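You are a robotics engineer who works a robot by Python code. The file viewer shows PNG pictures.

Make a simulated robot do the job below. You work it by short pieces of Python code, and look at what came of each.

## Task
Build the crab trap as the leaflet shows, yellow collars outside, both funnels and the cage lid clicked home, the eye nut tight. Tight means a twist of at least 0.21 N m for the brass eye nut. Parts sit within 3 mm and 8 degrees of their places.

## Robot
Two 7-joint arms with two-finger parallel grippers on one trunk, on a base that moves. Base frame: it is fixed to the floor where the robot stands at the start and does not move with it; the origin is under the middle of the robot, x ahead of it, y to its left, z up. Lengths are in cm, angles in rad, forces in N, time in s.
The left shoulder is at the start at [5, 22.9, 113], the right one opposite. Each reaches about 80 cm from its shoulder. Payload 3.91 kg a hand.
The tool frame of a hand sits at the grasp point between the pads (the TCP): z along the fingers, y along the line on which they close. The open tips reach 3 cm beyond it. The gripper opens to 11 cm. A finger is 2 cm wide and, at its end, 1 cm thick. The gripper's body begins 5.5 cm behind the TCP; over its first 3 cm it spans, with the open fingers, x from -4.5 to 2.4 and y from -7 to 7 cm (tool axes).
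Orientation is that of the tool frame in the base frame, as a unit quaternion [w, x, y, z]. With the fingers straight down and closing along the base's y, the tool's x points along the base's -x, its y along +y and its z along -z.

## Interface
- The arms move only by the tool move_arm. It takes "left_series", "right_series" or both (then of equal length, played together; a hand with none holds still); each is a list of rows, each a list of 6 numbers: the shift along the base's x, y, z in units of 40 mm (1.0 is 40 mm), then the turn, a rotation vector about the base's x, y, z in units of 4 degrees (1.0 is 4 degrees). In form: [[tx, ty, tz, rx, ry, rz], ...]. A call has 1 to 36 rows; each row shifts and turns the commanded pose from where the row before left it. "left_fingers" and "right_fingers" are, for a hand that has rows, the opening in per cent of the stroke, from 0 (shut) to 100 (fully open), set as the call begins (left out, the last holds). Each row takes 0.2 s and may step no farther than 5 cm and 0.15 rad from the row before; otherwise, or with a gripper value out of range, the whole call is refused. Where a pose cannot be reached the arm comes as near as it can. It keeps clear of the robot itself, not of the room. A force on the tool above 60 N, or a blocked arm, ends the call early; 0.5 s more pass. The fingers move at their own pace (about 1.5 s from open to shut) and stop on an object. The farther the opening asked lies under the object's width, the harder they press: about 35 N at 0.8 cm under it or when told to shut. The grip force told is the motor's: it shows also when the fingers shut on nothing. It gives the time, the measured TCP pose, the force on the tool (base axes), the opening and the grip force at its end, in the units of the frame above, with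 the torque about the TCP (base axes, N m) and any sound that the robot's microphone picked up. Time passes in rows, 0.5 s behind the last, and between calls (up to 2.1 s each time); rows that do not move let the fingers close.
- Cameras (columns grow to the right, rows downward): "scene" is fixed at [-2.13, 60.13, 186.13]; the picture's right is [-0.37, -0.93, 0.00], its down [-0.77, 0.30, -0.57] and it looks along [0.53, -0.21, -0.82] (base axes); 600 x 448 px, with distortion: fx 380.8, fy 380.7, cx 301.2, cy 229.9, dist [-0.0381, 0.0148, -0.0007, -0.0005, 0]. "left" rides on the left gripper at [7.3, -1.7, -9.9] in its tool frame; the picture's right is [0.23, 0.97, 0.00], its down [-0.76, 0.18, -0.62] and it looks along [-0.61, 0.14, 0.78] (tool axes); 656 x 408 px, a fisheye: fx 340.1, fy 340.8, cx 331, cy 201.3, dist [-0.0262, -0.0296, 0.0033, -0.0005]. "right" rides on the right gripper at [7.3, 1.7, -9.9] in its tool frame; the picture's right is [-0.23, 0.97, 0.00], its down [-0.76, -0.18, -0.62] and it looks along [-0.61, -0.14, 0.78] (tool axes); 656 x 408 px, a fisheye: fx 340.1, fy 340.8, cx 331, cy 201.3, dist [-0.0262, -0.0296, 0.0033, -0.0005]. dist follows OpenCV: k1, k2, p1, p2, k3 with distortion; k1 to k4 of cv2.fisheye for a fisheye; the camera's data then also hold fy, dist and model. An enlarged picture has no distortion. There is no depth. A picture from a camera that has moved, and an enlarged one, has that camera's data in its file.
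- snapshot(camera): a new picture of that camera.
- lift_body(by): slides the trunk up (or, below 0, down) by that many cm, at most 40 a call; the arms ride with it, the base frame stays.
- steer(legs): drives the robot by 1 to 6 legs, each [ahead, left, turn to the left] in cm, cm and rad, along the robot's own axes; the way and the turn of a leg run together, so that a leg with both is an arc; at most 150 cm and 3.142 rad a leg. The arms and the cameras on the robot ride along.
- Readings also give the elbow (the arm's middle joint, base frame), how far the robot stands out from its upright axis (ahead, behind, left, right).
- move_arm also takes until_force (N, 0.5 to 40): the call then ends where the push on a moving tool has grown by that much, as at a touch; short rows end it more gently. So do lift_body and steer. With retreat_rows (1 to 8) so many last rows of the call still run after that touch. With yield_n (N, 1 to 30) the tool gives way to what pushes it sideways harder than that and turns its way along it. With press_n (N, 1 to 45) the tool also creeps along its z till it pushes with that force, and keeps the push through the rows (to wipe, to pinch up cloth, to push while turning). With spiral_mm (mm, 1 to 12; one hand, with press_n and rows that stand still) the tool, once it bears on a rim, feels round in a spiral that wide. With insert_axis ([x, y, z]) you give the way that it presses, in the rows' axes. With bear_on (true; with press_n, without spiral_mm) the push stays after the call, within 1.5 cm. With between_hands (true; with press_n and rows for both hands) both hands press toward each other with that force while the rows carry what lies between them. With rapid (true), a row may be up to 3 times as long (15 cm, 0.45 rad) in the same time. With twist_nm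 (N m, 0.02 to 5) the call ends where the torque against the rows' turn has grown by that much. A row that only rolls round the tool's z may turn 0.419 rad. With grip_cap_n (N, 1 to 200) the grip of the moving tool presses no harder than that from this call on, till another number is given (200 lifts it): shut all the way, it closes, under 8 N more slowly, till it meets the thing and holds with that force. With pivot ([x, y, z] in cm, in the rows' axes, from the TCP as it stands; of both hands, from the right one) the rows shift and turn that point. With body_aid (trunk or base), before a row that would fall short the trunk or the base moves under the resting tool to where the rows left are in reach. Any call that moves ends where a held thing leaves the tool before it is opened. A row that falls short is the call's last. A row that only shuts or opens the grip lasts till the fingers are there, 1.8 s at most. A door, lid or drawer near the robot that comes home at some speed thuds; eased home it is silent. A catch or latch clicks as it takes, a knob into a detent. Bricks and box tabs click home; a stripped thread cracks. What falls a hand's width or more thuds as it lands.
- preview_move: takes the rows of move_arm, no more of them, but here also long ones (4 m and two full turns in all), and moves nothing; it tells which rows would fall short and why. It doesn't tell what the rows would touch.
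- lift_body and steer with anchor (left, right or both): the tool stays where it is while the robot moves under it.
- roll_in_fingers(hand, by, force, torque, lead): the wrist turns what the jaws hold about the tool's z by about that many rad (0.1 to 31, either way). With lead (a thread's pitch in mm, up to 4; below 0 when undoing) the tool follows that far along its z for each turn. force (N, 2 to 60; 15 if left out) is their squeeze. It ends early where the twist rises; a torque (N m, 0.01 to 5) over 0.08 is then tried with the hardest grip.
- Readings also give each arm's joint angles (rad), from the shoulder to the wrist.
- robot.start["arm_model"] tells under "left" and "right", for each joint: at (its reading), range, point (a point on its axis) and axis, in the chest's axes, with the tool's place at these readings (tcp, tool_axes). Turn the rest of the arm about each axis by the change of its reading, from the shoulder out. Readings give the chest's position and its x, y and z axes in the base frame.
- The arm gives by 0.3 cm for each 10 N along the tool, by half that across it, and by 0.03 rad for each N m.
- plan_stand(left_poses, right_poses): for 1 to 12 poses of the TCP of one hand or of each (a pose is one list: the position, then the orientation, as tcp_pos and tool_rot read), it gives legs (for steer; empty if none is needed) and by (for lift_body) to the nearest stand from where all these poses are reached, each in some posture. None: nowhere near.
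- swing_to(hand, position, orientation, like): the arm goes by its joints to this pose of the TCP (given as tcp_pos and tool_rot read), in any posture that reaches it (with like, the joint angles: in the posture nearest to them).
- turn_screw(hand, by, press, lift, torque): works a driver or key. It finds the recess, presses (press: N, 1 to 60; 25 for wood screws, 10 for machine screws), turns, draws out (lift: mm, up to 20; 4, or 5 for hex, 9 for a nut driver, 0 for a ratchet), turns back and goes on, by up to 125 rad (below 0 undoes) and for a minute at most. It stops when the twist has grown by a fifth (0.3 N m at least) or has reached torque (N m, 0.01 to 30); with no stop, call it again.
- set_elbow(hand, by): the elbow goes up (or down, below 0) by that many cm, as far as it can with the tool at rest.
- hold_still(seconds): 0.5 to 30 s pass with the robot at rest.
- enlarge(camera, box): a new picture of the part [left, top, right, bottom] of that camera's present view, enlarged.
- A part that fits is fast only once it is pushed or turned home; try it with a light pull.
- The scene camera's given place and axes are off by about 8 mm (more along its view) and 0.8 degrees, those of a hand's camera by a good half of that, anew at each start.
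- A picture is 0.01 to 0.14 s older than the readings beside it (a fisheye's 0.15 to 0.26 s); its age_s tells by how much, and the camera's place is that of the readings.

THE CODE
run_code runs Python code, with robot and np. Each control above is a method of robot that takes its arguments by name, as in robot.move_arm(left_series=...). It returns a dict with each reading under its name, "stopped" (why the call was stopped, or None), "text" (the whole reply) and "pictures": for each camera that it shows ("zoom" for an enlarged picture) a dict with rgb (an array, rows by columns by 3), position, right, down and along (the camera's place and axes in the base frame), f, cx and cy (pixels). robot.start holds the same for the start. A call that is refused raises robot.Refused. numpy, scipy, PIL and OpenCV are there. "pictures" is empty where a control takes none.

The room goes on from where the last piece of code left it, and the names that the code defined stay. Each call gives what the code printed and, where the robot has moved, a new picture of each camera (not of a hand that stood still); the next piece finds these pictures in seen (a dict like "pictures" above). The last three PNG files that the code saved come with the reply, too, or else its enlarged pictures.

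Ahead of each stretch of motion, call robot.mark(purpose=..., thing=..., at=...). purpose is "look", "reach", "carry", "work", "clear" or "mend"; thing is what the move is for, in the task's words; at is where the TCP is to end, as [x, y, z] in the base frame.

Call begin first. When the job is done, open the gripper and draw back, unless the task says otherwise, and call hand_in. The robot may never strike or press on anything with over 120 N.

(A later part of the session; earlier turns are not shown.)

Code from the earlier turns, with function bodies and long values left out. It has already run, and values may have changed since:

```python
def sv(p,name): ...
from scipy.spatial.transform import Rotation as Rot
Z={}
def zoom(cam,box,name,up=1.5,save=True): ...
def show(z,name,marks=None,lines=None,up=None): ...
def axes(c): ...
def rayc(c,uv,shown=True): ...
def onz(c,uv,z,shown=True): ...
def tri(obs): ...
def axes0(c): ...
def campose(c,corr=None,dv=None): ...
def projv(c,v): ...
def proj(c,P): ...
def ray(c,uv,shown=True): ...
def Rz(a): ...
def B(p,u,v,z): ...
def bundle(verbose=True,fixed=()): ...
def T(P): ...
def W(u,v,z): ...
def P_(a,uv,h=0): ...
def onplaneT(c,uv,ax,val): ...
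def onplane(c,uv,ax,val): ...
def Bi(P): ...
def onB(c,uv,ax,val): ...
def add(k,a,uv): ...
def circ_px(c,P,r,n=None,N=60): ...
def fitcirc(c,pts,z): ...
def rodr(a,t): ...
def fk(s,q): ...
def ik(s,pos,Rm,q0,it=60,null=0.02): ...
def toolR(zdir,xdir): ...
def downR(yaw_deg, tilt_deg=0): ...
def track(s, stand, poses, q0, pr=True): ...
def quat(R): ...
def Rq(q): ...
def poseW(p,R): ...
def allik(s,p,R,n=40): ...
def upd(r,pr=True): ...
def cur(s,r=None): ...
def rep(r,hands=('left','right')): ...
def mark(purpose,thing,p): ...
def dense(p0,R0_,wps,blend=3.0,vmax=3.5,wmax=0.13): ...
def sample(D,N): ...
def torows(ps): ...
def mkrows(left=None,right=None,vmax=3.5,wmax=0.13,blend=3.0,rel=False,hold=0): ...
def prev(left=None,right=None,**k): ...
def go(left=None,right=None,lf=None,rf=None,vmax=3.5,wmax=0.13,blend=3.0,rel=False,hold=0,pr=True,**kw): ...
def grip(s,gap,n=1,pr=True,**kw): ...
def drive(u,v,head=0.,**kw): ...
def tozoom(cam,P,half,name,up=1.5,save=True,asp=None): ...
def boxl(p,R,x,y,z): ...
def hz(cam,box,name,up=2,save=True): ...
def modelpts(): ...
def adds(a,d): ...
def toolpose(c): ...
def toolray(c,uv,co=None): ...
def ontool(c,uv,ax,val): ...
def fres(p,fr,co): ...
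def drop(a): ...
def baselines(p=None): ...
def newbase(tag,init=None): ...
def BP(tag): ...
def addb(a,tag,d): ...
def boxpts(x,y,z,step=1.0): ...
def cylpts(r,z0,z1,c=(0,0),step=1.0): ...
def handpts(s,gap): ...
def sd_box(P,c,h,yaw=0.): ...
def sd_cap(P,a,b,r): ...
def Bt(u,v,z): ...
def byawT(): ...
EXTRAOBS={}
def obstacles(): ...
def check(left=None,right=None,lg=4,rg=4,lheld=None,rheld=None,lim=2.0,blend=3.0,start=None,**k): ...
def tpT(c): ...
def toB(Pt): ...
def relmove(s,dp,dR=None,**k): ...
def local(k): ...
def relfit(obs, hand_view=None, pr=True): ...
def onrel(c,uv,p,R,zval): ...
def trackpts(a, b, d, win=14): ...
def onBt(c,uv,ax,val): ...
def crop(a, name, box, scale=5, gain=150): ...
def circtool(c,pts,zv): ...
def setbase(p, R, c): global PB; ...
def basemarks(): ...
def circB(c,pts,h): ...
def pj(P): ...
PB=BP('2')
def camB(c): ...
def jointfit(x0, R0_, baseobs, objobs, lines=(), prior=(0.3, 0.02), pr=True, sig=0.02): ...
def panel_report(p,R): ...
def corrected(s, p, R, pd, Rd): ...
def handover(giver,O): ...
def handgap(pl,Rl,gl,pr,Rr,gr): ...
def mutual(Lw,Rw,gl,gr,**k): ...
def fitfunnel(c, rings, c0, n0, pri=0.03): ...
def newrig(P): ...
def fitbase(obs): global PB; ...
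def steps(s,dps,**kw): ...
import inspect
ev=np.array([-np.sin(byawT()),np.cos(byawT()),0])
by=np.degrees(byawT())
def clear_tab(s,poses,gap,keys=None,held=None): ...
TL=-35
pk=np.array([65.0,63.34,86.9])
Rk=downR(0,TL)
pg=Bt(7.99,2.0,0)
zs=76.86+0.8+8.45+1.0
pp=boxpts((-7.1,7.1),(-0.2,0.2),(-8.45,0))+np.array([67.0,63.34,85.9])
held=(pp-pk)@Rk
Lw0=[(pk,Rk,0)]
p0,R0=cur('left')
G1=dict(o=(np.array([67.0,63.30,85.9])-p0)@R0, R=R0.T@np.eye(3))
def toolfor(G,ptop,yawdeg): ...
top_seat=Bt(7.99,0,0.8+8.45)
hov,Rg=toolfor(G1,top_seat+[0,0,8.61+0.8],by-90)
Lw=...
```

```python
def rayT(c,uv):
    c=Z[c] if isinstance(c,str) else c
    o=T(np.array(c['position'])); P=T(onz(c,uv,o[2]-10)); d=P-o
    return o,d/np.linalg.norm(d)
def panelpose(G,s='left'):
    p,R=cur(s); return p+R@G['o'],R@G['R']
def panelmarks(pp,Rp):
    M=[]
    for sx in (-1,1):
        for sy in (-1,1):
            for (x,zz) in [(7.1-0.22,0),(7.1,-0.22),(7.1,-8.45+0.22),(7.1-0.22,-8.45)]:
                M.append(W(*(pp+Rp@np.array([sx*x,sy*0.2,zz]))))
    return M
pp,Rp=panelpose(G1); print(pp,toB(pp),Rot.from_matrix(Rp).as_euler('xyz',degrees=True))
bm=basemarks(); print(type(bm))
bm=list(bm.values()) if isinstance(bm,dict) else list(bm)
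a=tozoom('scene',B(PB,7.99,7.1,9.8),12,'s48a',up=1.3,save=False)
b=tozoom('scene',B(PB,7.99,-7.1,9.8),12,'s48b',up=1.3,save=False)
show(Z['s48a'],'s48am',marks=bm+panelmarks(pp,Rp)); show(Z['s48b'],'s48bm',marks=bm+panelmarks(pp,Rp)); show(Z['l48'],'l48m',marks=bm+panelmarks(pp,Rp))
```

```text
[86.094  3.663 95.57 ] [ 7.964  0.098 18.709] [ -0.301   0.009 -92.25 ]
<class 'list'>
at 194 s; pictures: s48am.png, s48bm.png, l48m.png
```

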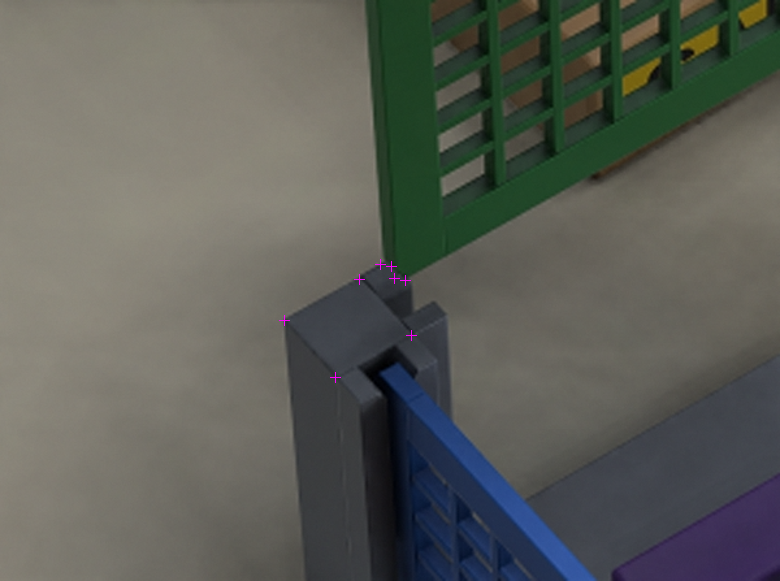

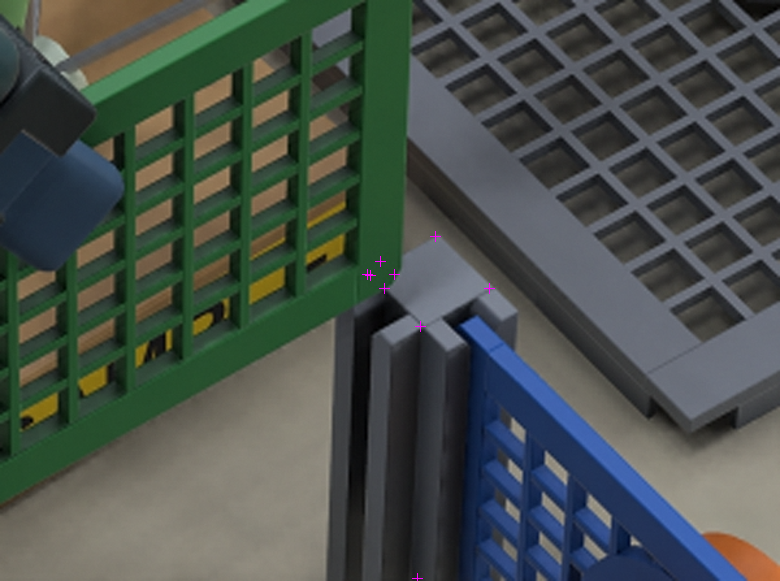

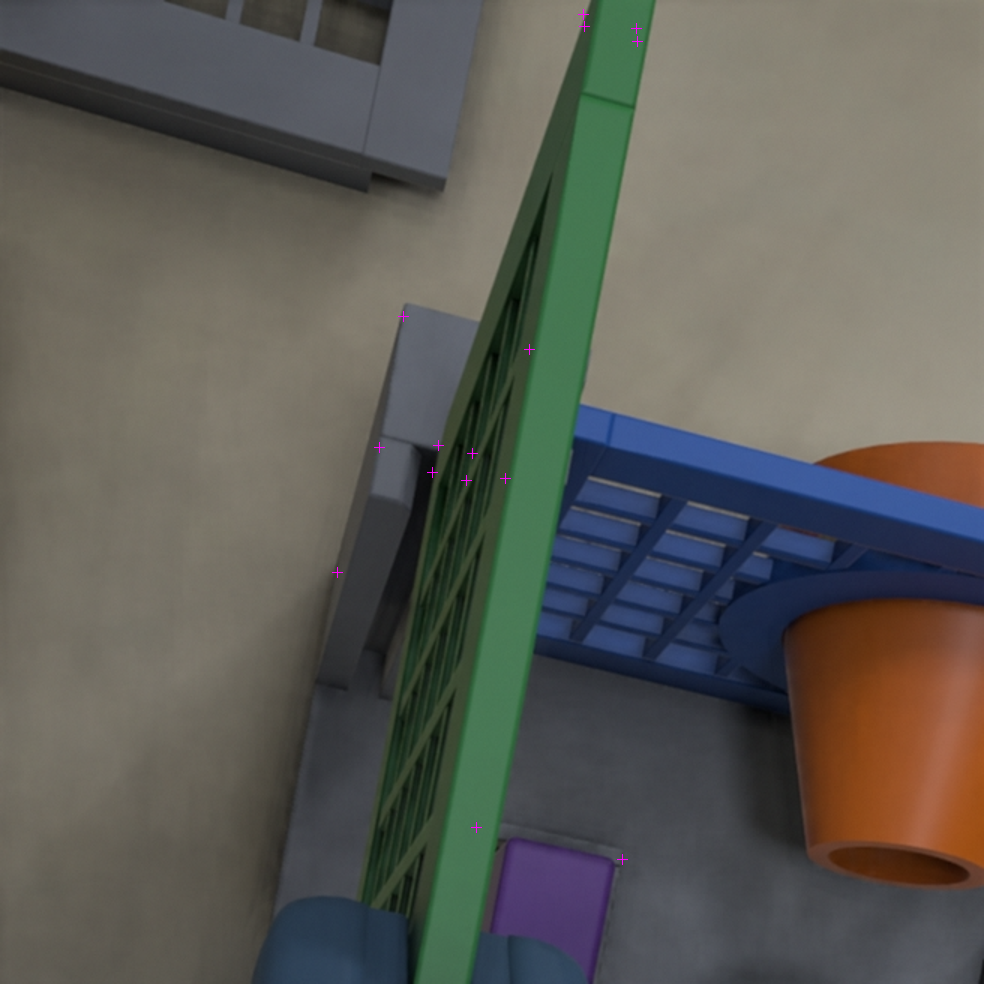

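```python
mark('carry','green panel',cur('left')[0]-[0,0,9.4])
r=steps('left',[np.array([0,0,-0.3])]*6+[np.array([0,0,-0.5])]*13,until_force=5)
pp,Rp=panelpose(G1); print(toB(pp),Rot.from_matrix(Rp).as_euler('xyz',degrees=True),r.get('heard'))
z=tozoom('scene',B(PB,3,0,7),45,'s49',up=1.6,save=True)
```

```text
t 197.8 stopped: None chest [ 33.93    4.929 112.77 ]
 left: p[86.27  5.58 88.27] x[-0.031 -0.82   0.571] z[-0.026 -0.57  -0.821] F[0.1 0.8 0. ] M[ 0.01 -0.01 -0.01] gap 0.33 grip 34.9 q[ 1.46  0.43 -1.68  1.36 -1.18  0.96 -0.86] el[ 68.  39. 109.]
 right: p[ 87.91 -22.12  99.94] x[-0.906  0.423  0.   ] z[ 0.  0. -1.] F[-0.9 -0.7 -0.5] M[ 0.02 -0.02 -0.05] gap 7.47 grip 0.1 q[ 1.65  0.77 -1.49  1.39 -1.54  1.71 -2.07] el[ 63. -38. 115.]
 | left joints allow a turn about the tool's z of: [2.094, -4.538]
[ 8.089 -0.043 10.119] [ -0.301   0.009 -92.25 ] None
at 198 s; pictures: scene, left, s49.png
```

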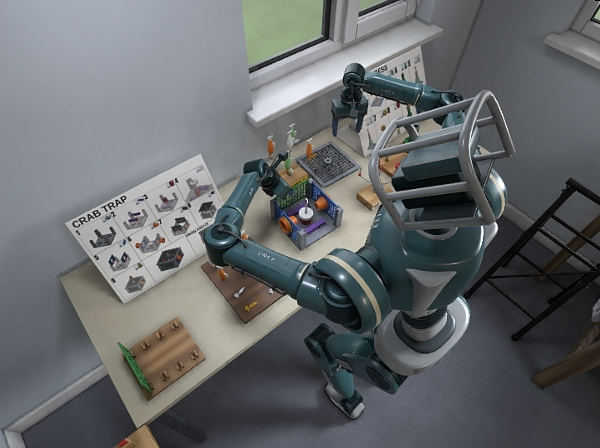

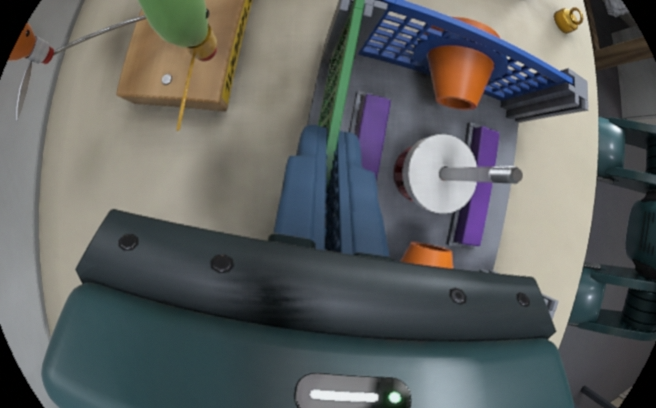

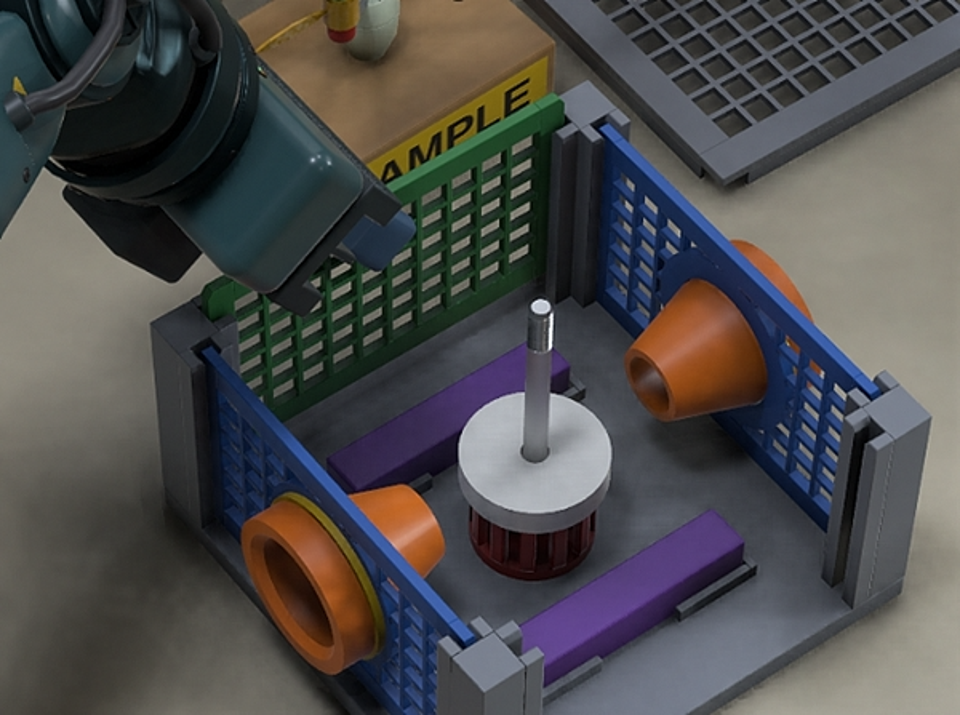

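```python
r=steps('left',[np.array([0,0,-0.2])]*7,until_force=6)
pp,Rp=panelpose(G1); print(toB(pp),Rot.from_matrix(Rp).as_euler('xyz',degrees=True),r.get('heard'))
z=tozoom('scene',B(PB,7.99,0,7),36,'s50',up=2,save=True)
```

```text
t 199.5 stopped: None chest [ 33.88    4.936 112.78 ]
 left: p[86.26  5.68 87.21] x[-0.033 -0.821  0.57 ] z[-0.025 -0.569 -0.822] F[-0.2  0.1  3.4] M[0.05 0.   0.  ] gap 0.33 grip 35.3 q[ 1.44  0.43 -1.68  1.35 -1.19  0.94 -0.87] el[ 68.  39. 109.]
 right: p[ 87.86 -21.96  99.93] x[-0.906  0.423  0.   ] z[ 0.  0. -1.] F[-0.3  1.  -0.4] M[ 0.   -0.02 -0.02] gap 7.47 grip 0.1 q[ 1.65  0.77 -1.49  1.39 -1.54  1.71 -2.07] el[ 63. -38. 115.]
 | left joints allow a turn about the tool's z of: [2.094, -4.538]
[8.076 0.056 9.056] [ -0.185   0.094 -92.31 ] None
at 199 s; pictures: scene, left, s50.png
```

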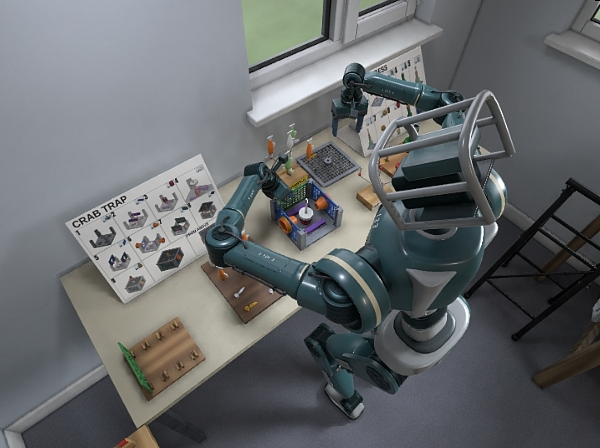

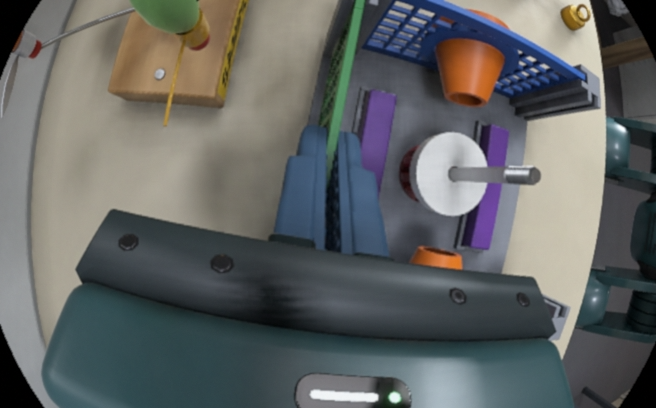

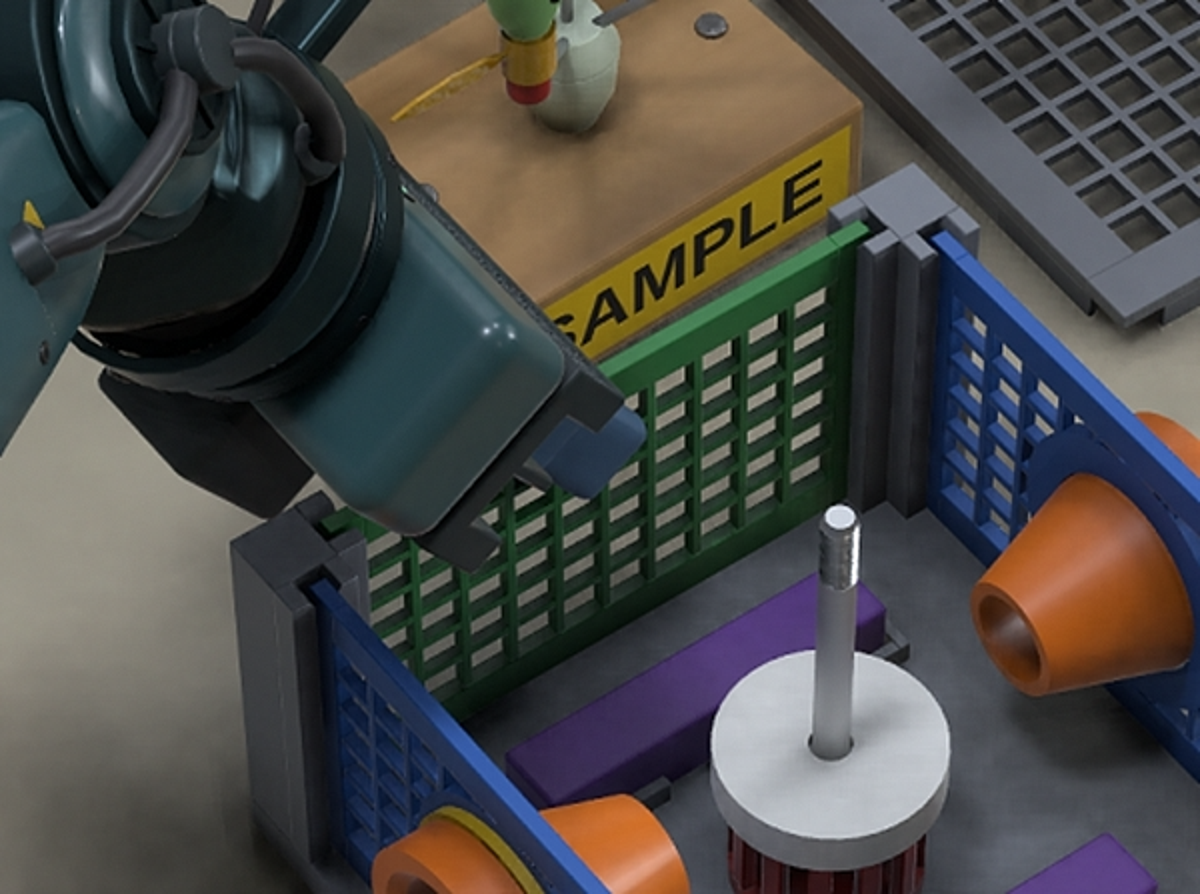

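```python
EXTRAOBS.pop('g2',None)
p,R=cur('left')
TL2=-25
pk=np.array([67.0,72.60,86.8]); Rk=downR(0,TL2)
Lw=[(p+[0,0.6,3.5],R,1.5),(p+[-1.5,5,9.],R,3),(np.array([72,40,97.]),downR(-45,-30),8),(np.array([67,70.5,95.]),downR(-3,TL2),3),(np.array([67,72.6,91.5]),Rk,1.5),(pk,Rk)]
check(Lw,None,lg=2.4); prev(Lw,None)
mark('clear','green panel',p+[-1.5,5,9.])
r=grip('left',2.4)
mark('reach','second green panel',pk)
r=go(left=Lw,hold=1)
z=hz('left',[230,0,430,200],'l51',up=1.5,save=True)
```

```text
left close: []
rows 26 preview: every row is in reach
t 200.4 stopped: None chest [ 33.93    4.929 112.77 ]
 left: p[86.26  5.67 87.2 ] x[-0.031 -0.82   0.571] z[-0.026 -0.57  -0.821] F[0.4 0.3 0.3] M[-0.01 -0.03  0.04] gap 2.42 grip 0.1 q[ 1.44  0.43 -1.68  1.35 -1.19  0.94 -0.87] el[ 68.  39. 109.]
 | left joints allow a turn about the tool's z of: [2.094, -4.538]
t 205.9 stopped: None chest [ 33.934   4.939 112.8  ]
 left: p[66.98 72.59 86.54] x[ 0.906 -0.     0.424] z[ 0.424  0.004 -0.906] F[ 0.   0.6 -0.5] M[ 0.02  0.   -0.04] gap 2.42 grip 0.0 q[ 1.67  1.81 -1.93  1.37 -1.31  0.92 -0.55] el[ 34.  59. 111.]
 | left joints allow a turn about the tool's z of: [2.443, -3.491]
at 206 s; pictures: scene, left, l51.png
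```

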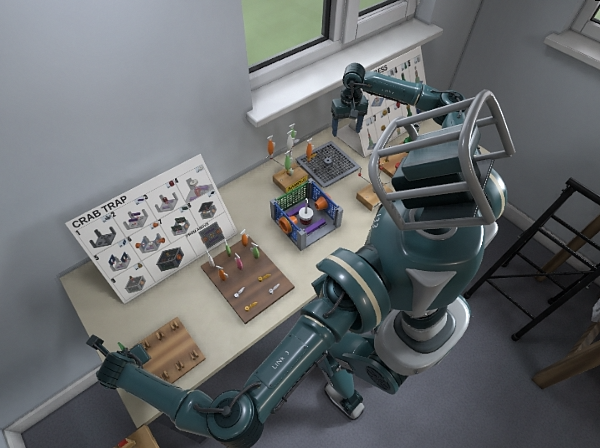

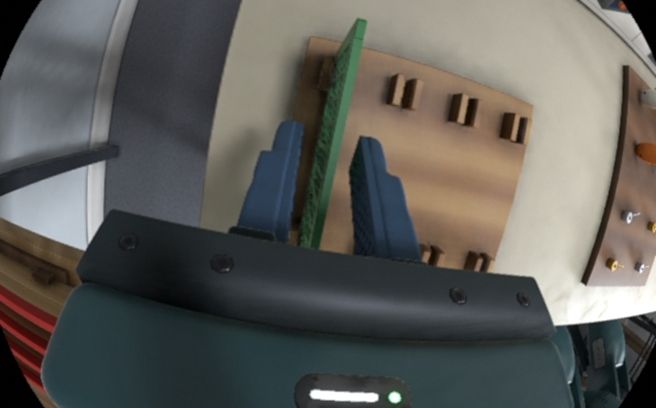

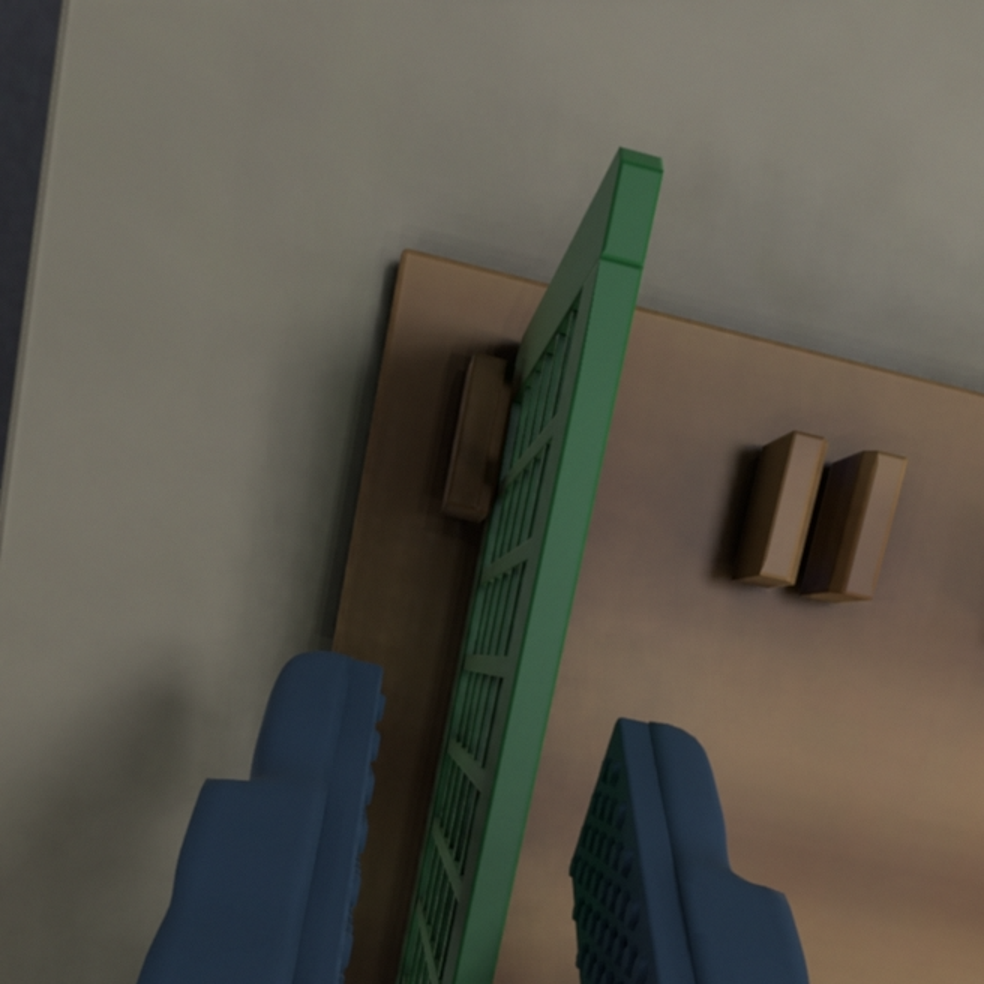

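```python
a=T(onz(Z['l51'],(642,167),85.9)); b=T(onz(Z['l51'],(476,983),85.9)); print(a,b)
r=grip('left',0)
p0,R0=cur('left')
G2=dict(o=(np.array([a[0]-6.88,p0[1]+ (R0[1,2]*0.7),85.9])-p0)@R0, R=R0.T@np.eye(3))
# the pads fix the panel's plane: put its normal on the tool's y
Ry=G2['R'].copy(); n=np.array([0,np.sign(Ry[1,1]),0.]); x=Ry[:,0]-n*(Ry[:,0]@n); x/=np.linalg.norm(x); G2['R']=np.c_[x,n,np.cross(x,n)]; G2['o'][1]=0
print(G2)
top_seat=Bt(-7.99,0,0.8+8.45)
hov,Rg=toolfor(G2,top_seat+[0,0,8.61+0.8],by-90)
print(hov,Rg)
pp=boxpts((-7.1,7.1),(-0.2,0.2),(-8.45,0)); held=G2['o']+pp@G2['R'].T
Lw=[(np.array([p0[0],p0[1],98.5]),R0,3),(np.array([67,36,99.5]),downR(-45,TL2),8),(np.array([hov[0]-1,hov[1]+5,99.5]),downR(by-85,TL2),3),(hov+[0,0,2.3],Rg,1),(hov,Rg)]
check(Lw+[(hov-[0,0,9.4],Rg)],None,lg=0.4,lheld=held); prev(Lw+[(hov-[0,0,9.4],Rg)],None)
```

```text
[73.787 72.607 85.9  ] [66.44  72.539 85.9  ]
t 206.7 stopped: None chest [ 33.93    4.929 112.8  ]
 left: p[66.98 72.56 86.56] x[ 0.906 -0.002  0.424] z[ 0.424  0.004 -0.906] F[-0.1  0.6  0.1] M[ 0.02 -0.01 -0.02] gap 0.28 grip 34.9 q[ 1.67  1.81 -1.93  1.37 -1.31  0.92 -0.55] el[ 34.  58. 112.]
 | left joints allow a turn about the tool's z of: [2.443, -3.491]
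{'o': array([-0.347,  0.   ,  0.566]), 'R': array([[ 0.906,  0.   ,  0.424],
       [ 0.   , -1.   ,  0.   ],
       [ 0.424,  0.   , -0.906]])}
[70.147  4.176 96.18 ] [[-0.039 -0.999 -0.018]
 [-0.905  0.043 -0.424]
 [ 0.424  0.    -0.906]]
left close: [('postnl', -0.5, 'held', [70, 4, 89]), ('postnr', -0.5, 'held', [70, 4, 89]), ('pR', 1.0, 'held', [70, 4, 89]), ('pL', 1.0, 'held', [70, 4, 89])]
rows 28 preview: every row is in reach
at 207 s; pictures: scene, left
```

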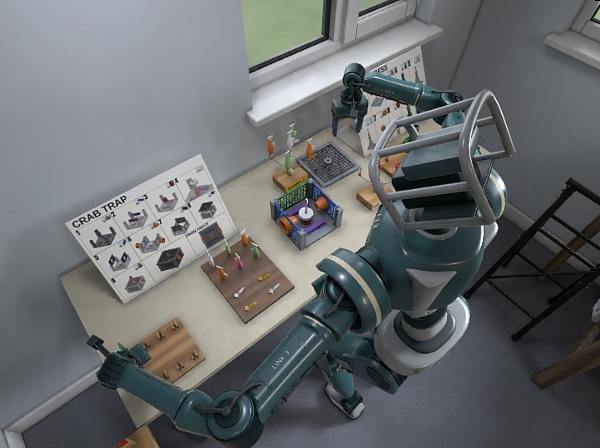

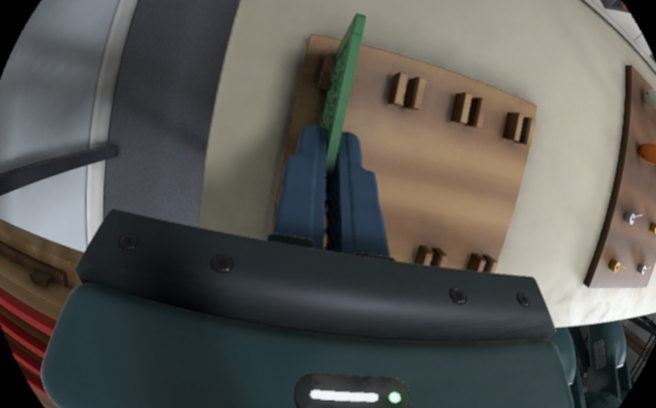

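```python
z=hz('left',[230,0,430,200],'l52',up=1.5,save=False)
mark('carry','second green panel',hov-[0,0,9.4])
r=go(left=Lw,hold=2)
pp,Rp=panelpose(G2); print(pp,toB(pp),Rot.from_matrix(Rp).as_euler('xyz',degrees=True))
z=hz('left',[270,0,410,140],'l53',up=1.5,save=False)
a=tozoom('scene',B(PB,-7.99,7.1,9.8),12,'s53a',up=1.3,save=False)
b=tozoom('scene',B(PB,-7.99,-7.1,9.8),12,'s53b',up=1.3,save=False)
bm=basemarks()
show(Z['s53a'],'s53am',marks=bm+panelmarks(pp,Rp)); show(Z['s53b'],'s53bm',marks=bm+panelmarks(pp,Rp)); show(Z['l53'],'l53m',marks=bm+panelmarks(pp,Rp))
```

```text
t 212.5 stopped: None chest [ 33.958   4.888 112.82 ]
 left: p[70.15  4.18 96.1 ] x[-0.042 -0.906  0.421] z[-0.022 -0.42  -0.907] F[0.1 0.4 0.4] M[0.03 0.02 0.01] gap 0.29 grip 34.9 q[ 1.64  0.54 -1.62  2.05 -1.48  1.09 -0.12] el[ 67.  42. 115.]
 | left joints allow a turn about the tool's z of: [2.793, -3.142]
[70.153  4.255 95.44 ] [-7.987  0.006 18.58 ] [ -0.119   0.2   -92.687]
at 213 s; pictures: scene, left, s53am.png, s53bm.png, l53m.png
```

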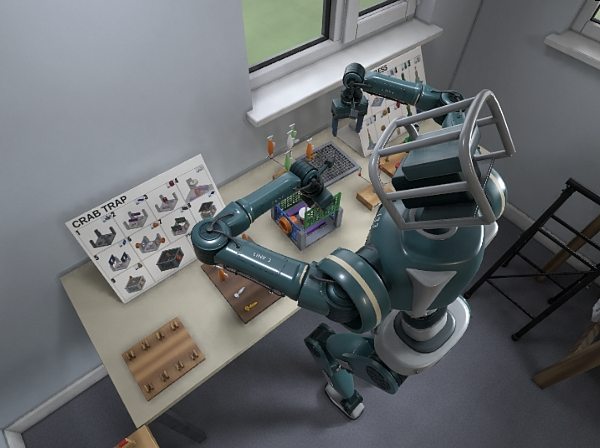

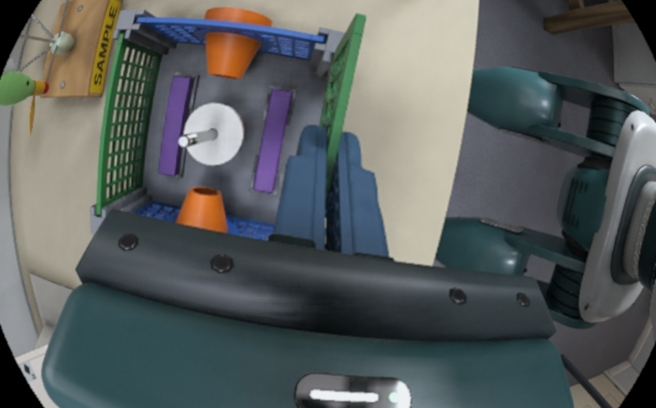

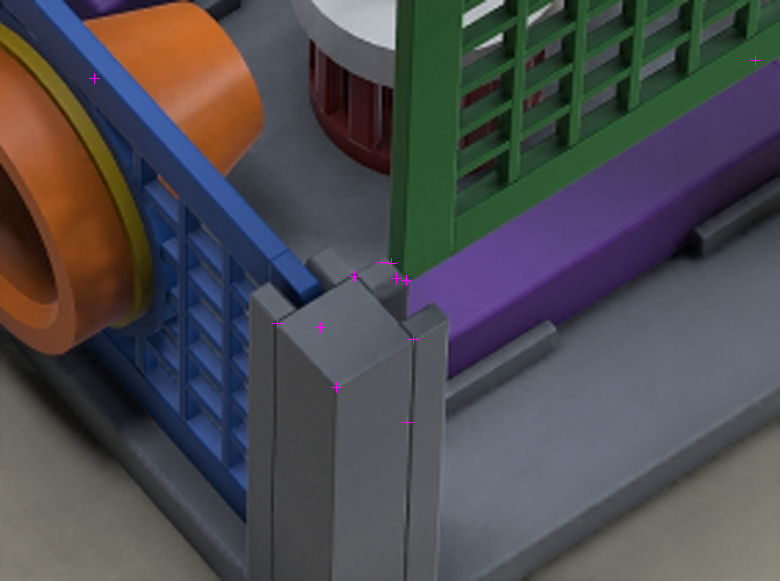

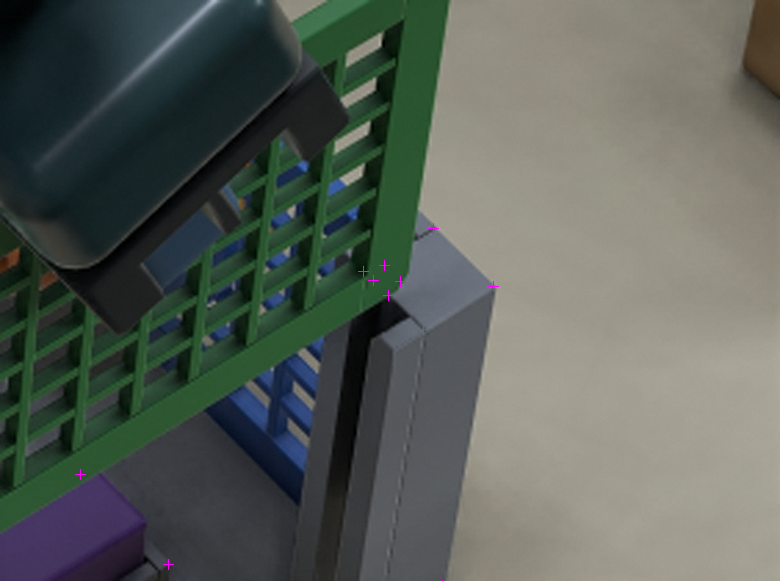

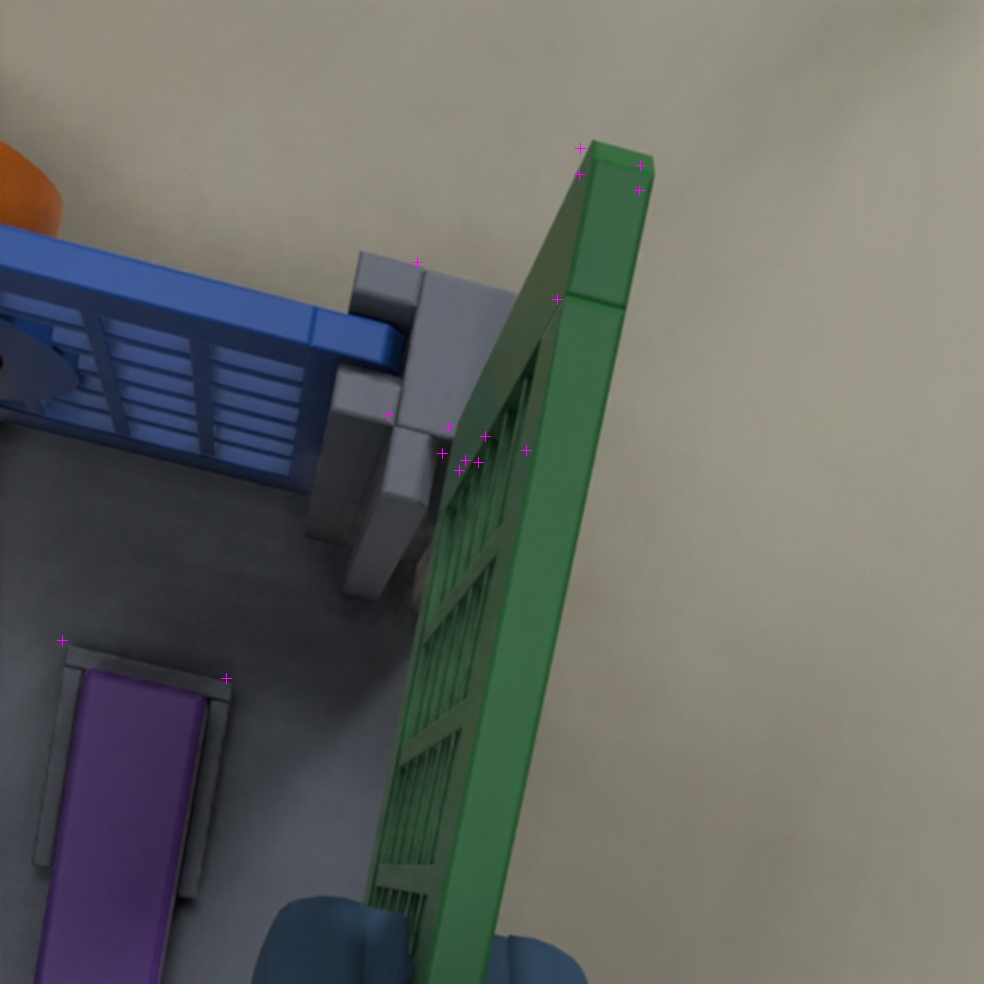

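```python
G2['o']=G2['o']+cur('left')[1].T@(-0.17*ev)
mark('carry','second green panel',cur('left')[0]-[0,0,9.35]+0.17*ev)
r=steps('left',[0.17*ev+np.array([0,0,-0.1])]+[np.array([0,0,-0.3])]*5+[np.array([0,0,-0.5])]*14+[np.array([0,0,-0.2])]*7,until_force=5)
pp,Rp=panelpose(G2); print(toB(pp),Rot.from_matrix(Rp).as_euler('xyz',degrees=True),r.get('heard'))
z=tozoom('scene',B(PB,-3,0,7),45,'s54',up=1.8,save=True)
```

```text
t 218.3 stopped: stopped in row 26 (left hand): the force on the tool changed by as much as was asked; the commanded pose now lies on the row's line, as far along as the tool got chest [ 33.896   4.952 112.58 ]
 left: p[70.15  4.3  86.82] x[-0.043 -0.905  0.424] z[-0.02  -0.424 -0.906] F[ 0.9 -0.5  0.7] M[-0.03  0.    0.02] gap 0.29 grip 35.0 q[ 1.48  0.52 -1.77  2.01 -1.69  0.95 -0.13] el[ 67.  42. 110.]
 right: p[ 87.89 -21.97  99.89] x[-0.906  0.423  0.   ] z[ 0.  0. -1.] F[ 0.8 -0.6 -0.6] M[ 0.01 -0.    0.02] gap 7.47 grip 0.1 q[ 1.65  0.76 -1.49  1.39 -1.54  1.71 -2.07] el[ 63. -38. 114.]
 | left joints allow a turn about the tool's z of: [2.793, -3.142] / stopped in row 26 (left hand): the force on the tool changed by as much as was asked; the commanded pose now lies on the row's line, as far along as the tool got
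[-7.992 -0.05   9.3  ] [  0.03    0.001 -92.724] None
at 218 s; pictures: scene, left, s54.png
```

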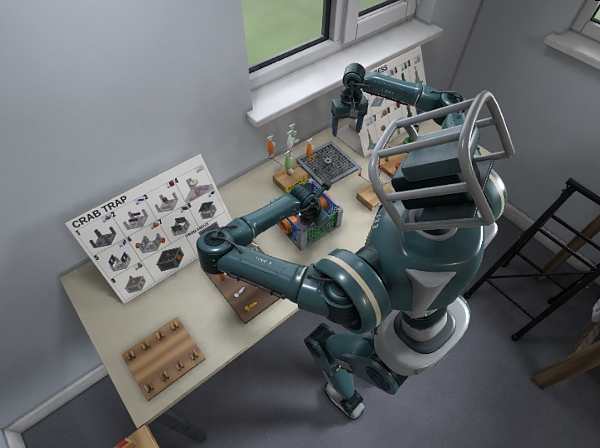

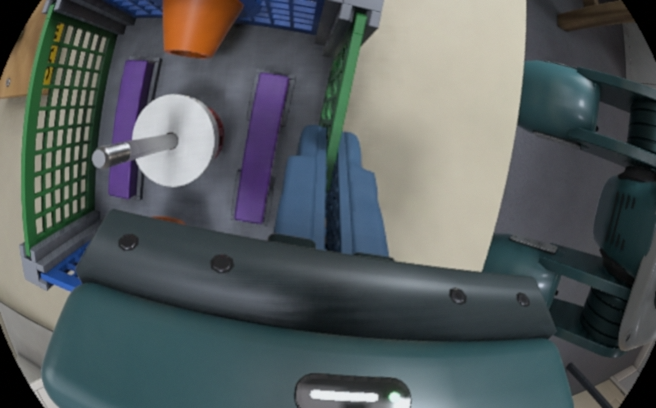

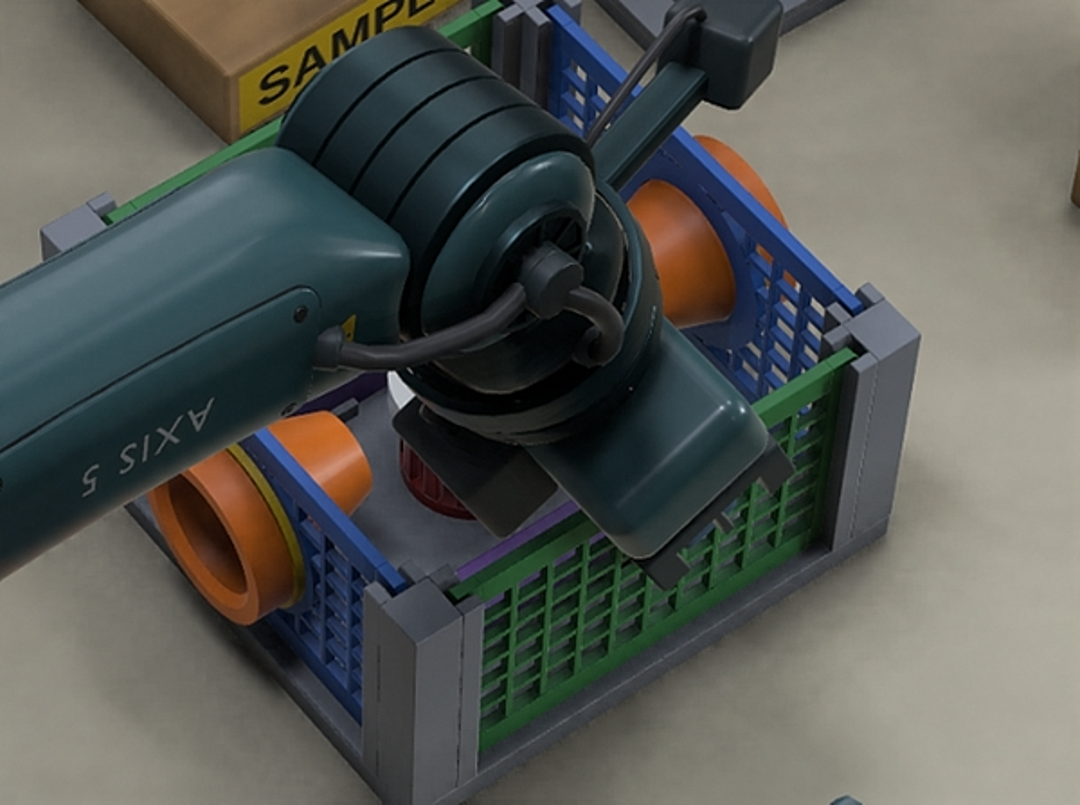

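```python
z=hz('right',[245,0,505,210],'r55',up=2,save=True)
z=tozoom('scene',W(93.9,-20.57,78),40,'s55',up=2,save=True)
z=tozoom('right',W(93.9,-20.57,79),25,'r55b',up=1.4,save=True)
```

```text
at 218 s; pictures: r55.png, s55.png, r55b.png
```

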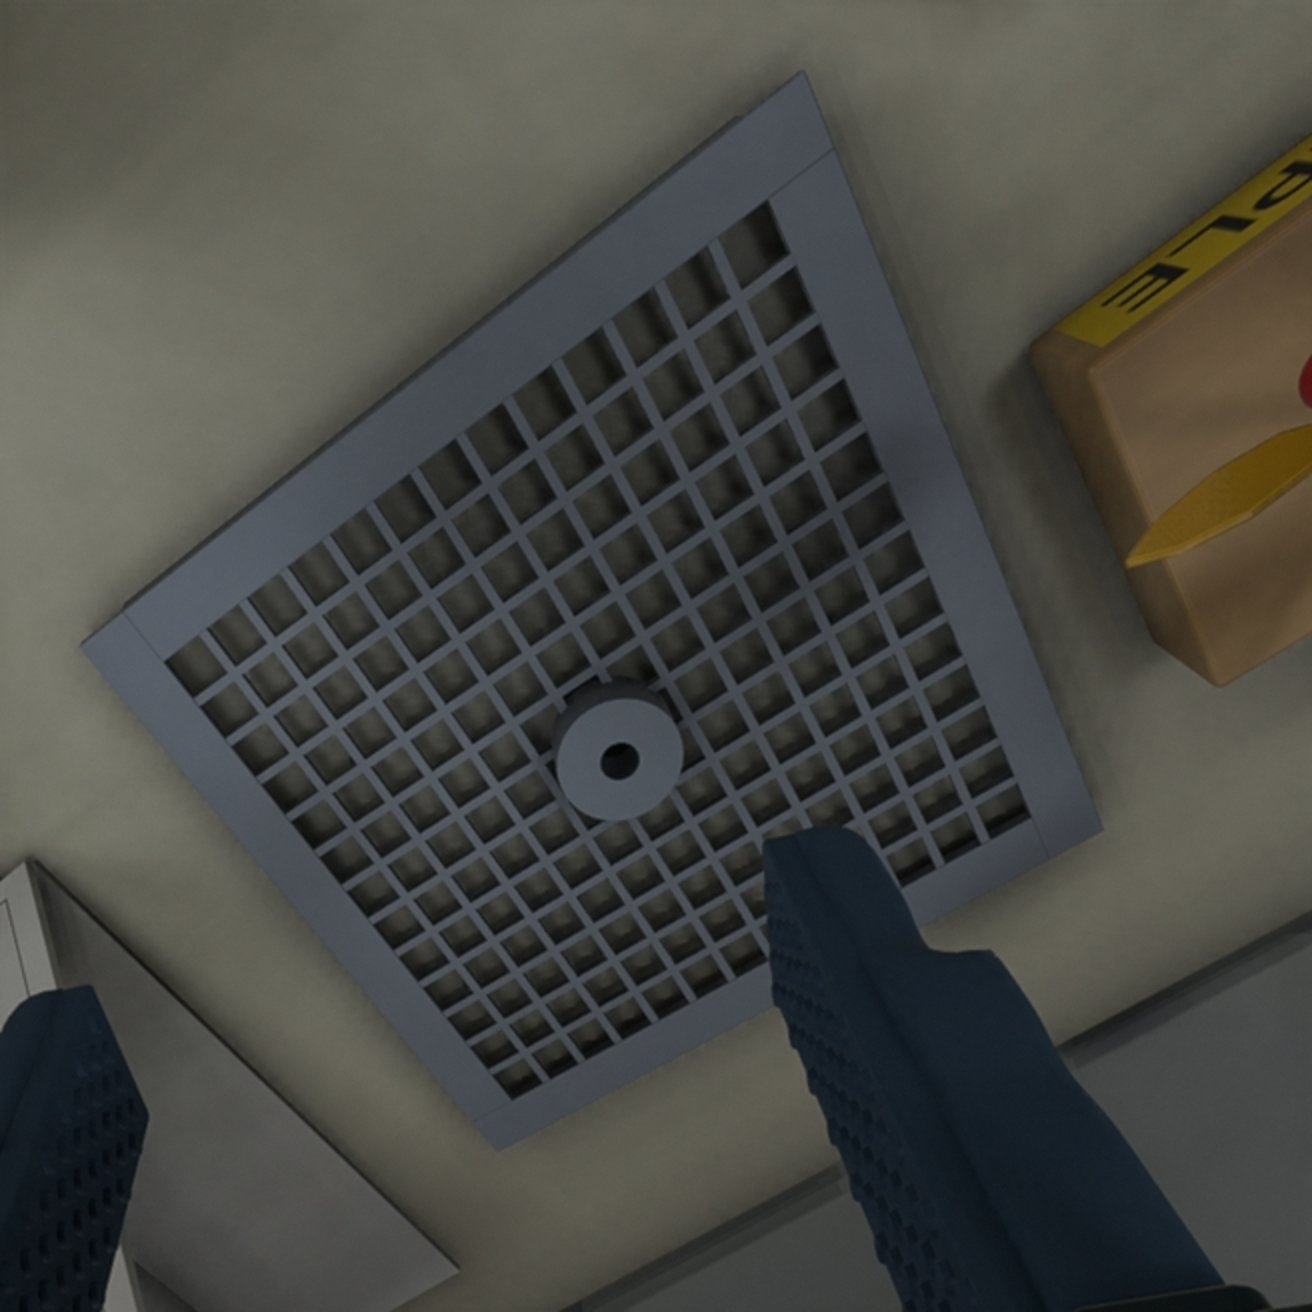

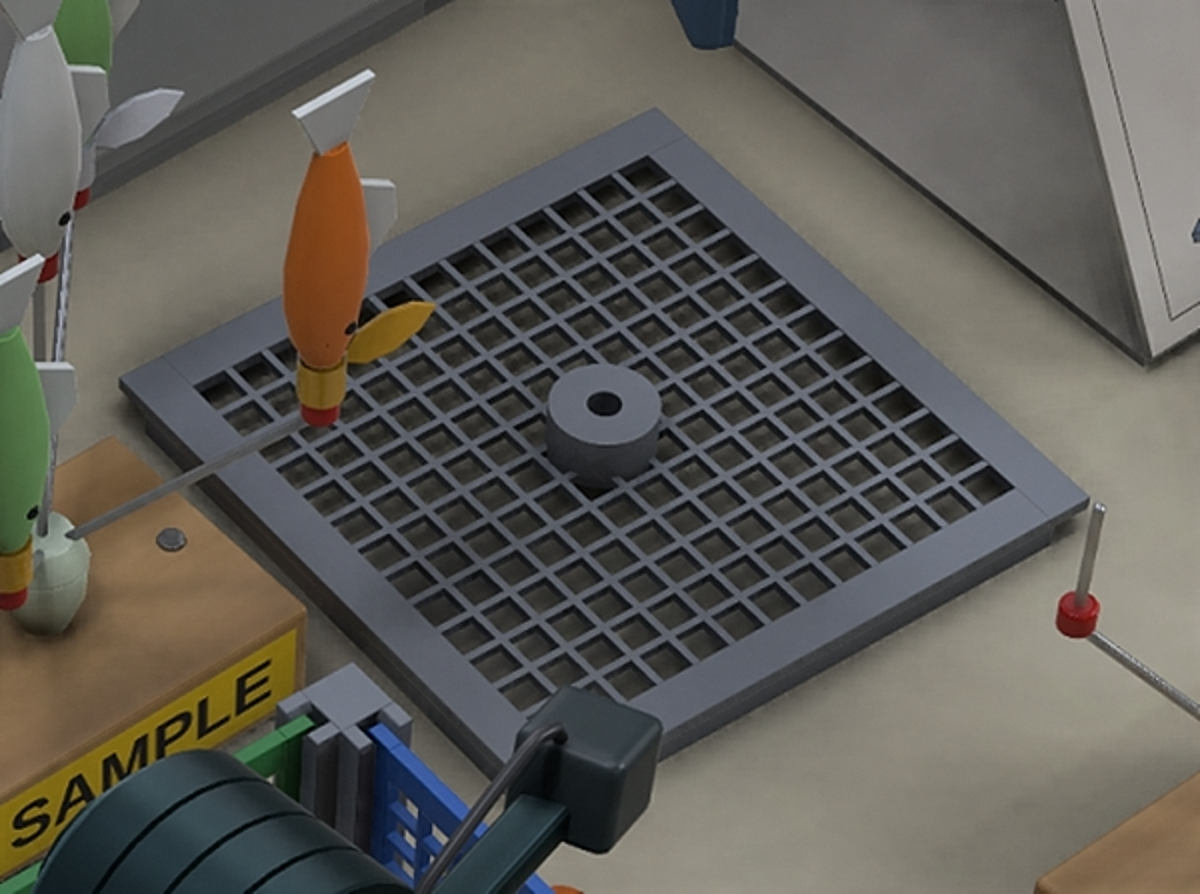

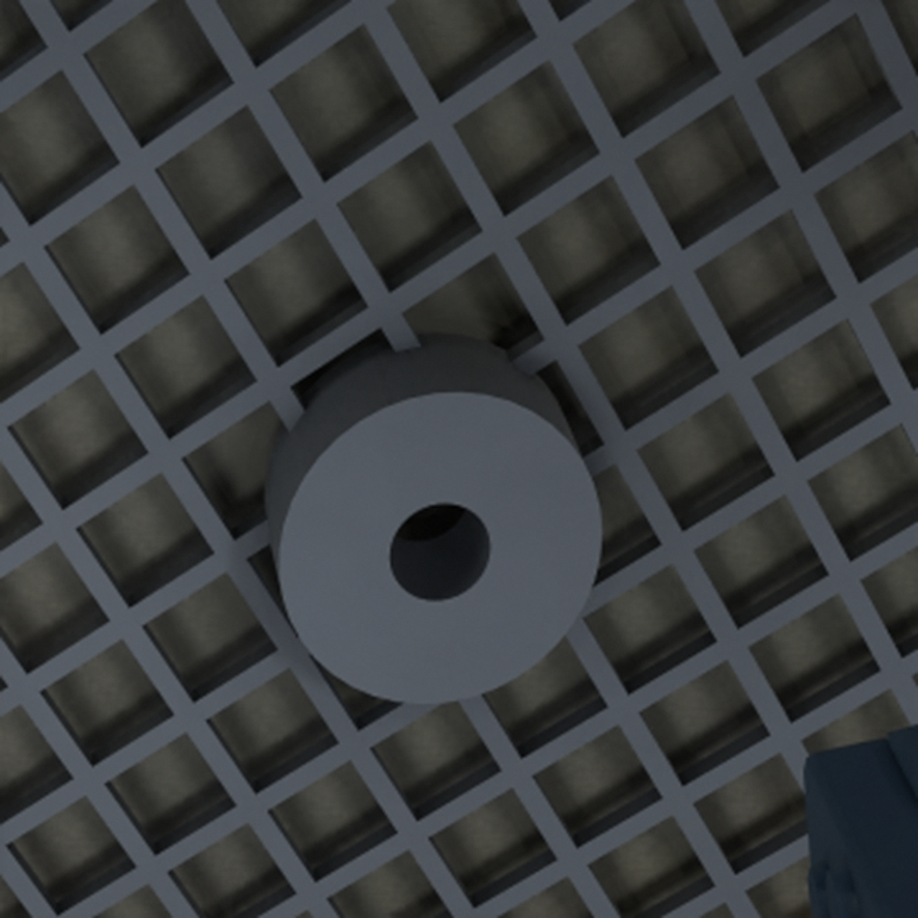

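```python
from scipy.optimize import least_squares
SG={'nl':(-1,1),'nr':(-1,-1),'fl':(1,1),'fr':(1,-1)}
def rayres(ray,P):
    o,d=ray; e=P-o; e=e-d*(e@d)
    a=np.cross(d,[0,0,1.]) if abs(d[2])<0.99 else np.cross(d,[1.,0,0]); a/=np.linalg.norm(a); b=np.cross(d,a)
    return np.array([e@a,e@b])
obs=[('r55','o_nl',(805,71)),('r55','o_nr',(81,646)),('r55','o_fr',(496,1152)),('r55','o_fl',(1104,829)),
('r55','i_nl',(768,201)),('r55','i_nr',(164,662)),('r55','i_fr',(512,1101)),('r55','i_fl',(1032,817)),('r55','h',(620,761)),('r55b','h',(440,551.5)),
('s55','o_fl',(119,379)),('s55','o_fr',(656,107)),('s55','o_nr',(1089,497)),('s55','i_fl',(193,386)),('s55','i_fr',(649,155)),('s55','i_nr',(1014,488)),('s55','h',(604,403))]
rays=[rayT(c,uv) for c,k,uv in obs]
def lidpt(k,a,ai,hb):
    if k=='h': return np.array([0,0,hb])
    s=SG[k[2:]]; h=a if k[0]=='o' else ai
    return np.array([s[0]*h,s[1]*h,0])
def f(x):
    Rl=Rot.from_euler('z',x[3]).as_matrix()
    out=[rayres(ry,x[:3]+Rl@lidpt(k,*x[4:7])+(x[7:10] if c[0]=='r' else 0)) for ry,(c,k,uv) in zip(rays,obs)]
    return np.r_[np.concatenate(out),x[7:10]*0.02/0.12]
s=least_squares(f,[93.9,-20.57,78,-0.057,9.3,7.8,1.7,0,0,0]); print(s.x,np.degrees(s.x[3]),np.abs(s.fun).max(),np.std(s.fun))
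LX=s.x
for pts in [[(280,552),(440,704),(602,535),(455,392),(330,435),(560,645)],[(390,555),(440,601),(490,548),(443,503)]]:
    P=np.array([T(onz(Z['r55b'],uv,LX[2]+LX[6]+LX[9])) for uv in pts]); A=np.c_[2*P[:,:2],np.ones(len(P))]; q=np.linalg.lstsq(A,(P[:,:2]**2).sum(1),rcond=None)[0]; print(q[:2],2*np.sqrt(q[2]+q[:2]@q[:2]))
show(Z['s50'],'s50x') if False else None
z=crop(Z['s50'],[1000,180,1200,360],'lidcorner') if False else None
z=tozoom('scene',W(*(LX[:3]+Rot.from_euler('z',LX[3]).as_matrix()@np.array([-9.3,-9.3,0]))),8,'s55c',up=1.3,save=True)
z=tozoom('scene',W(*(LX[:3]+Rot.from_euler('z',LX[3]).as_matrix()@np.array([9.3,9.3,0]))),8,'s55d',up=1.3,save=True)
show(Z['s48b'],'s48bb')
```

```text
[ 98.222 -17.893  84.302  -0.058   8.476   7.185   1.113  -6.01   -2.673  -3.157] -3.346832922588613 1.0017431164043065 0.19509028925471497
[ 93.119 -20.67 ] 2.7348929073582005
[ 93.127 -20.669] 0.8449509504254704
at 218 s; pictures: s55c.png, s55d.png, s48bb.png
```

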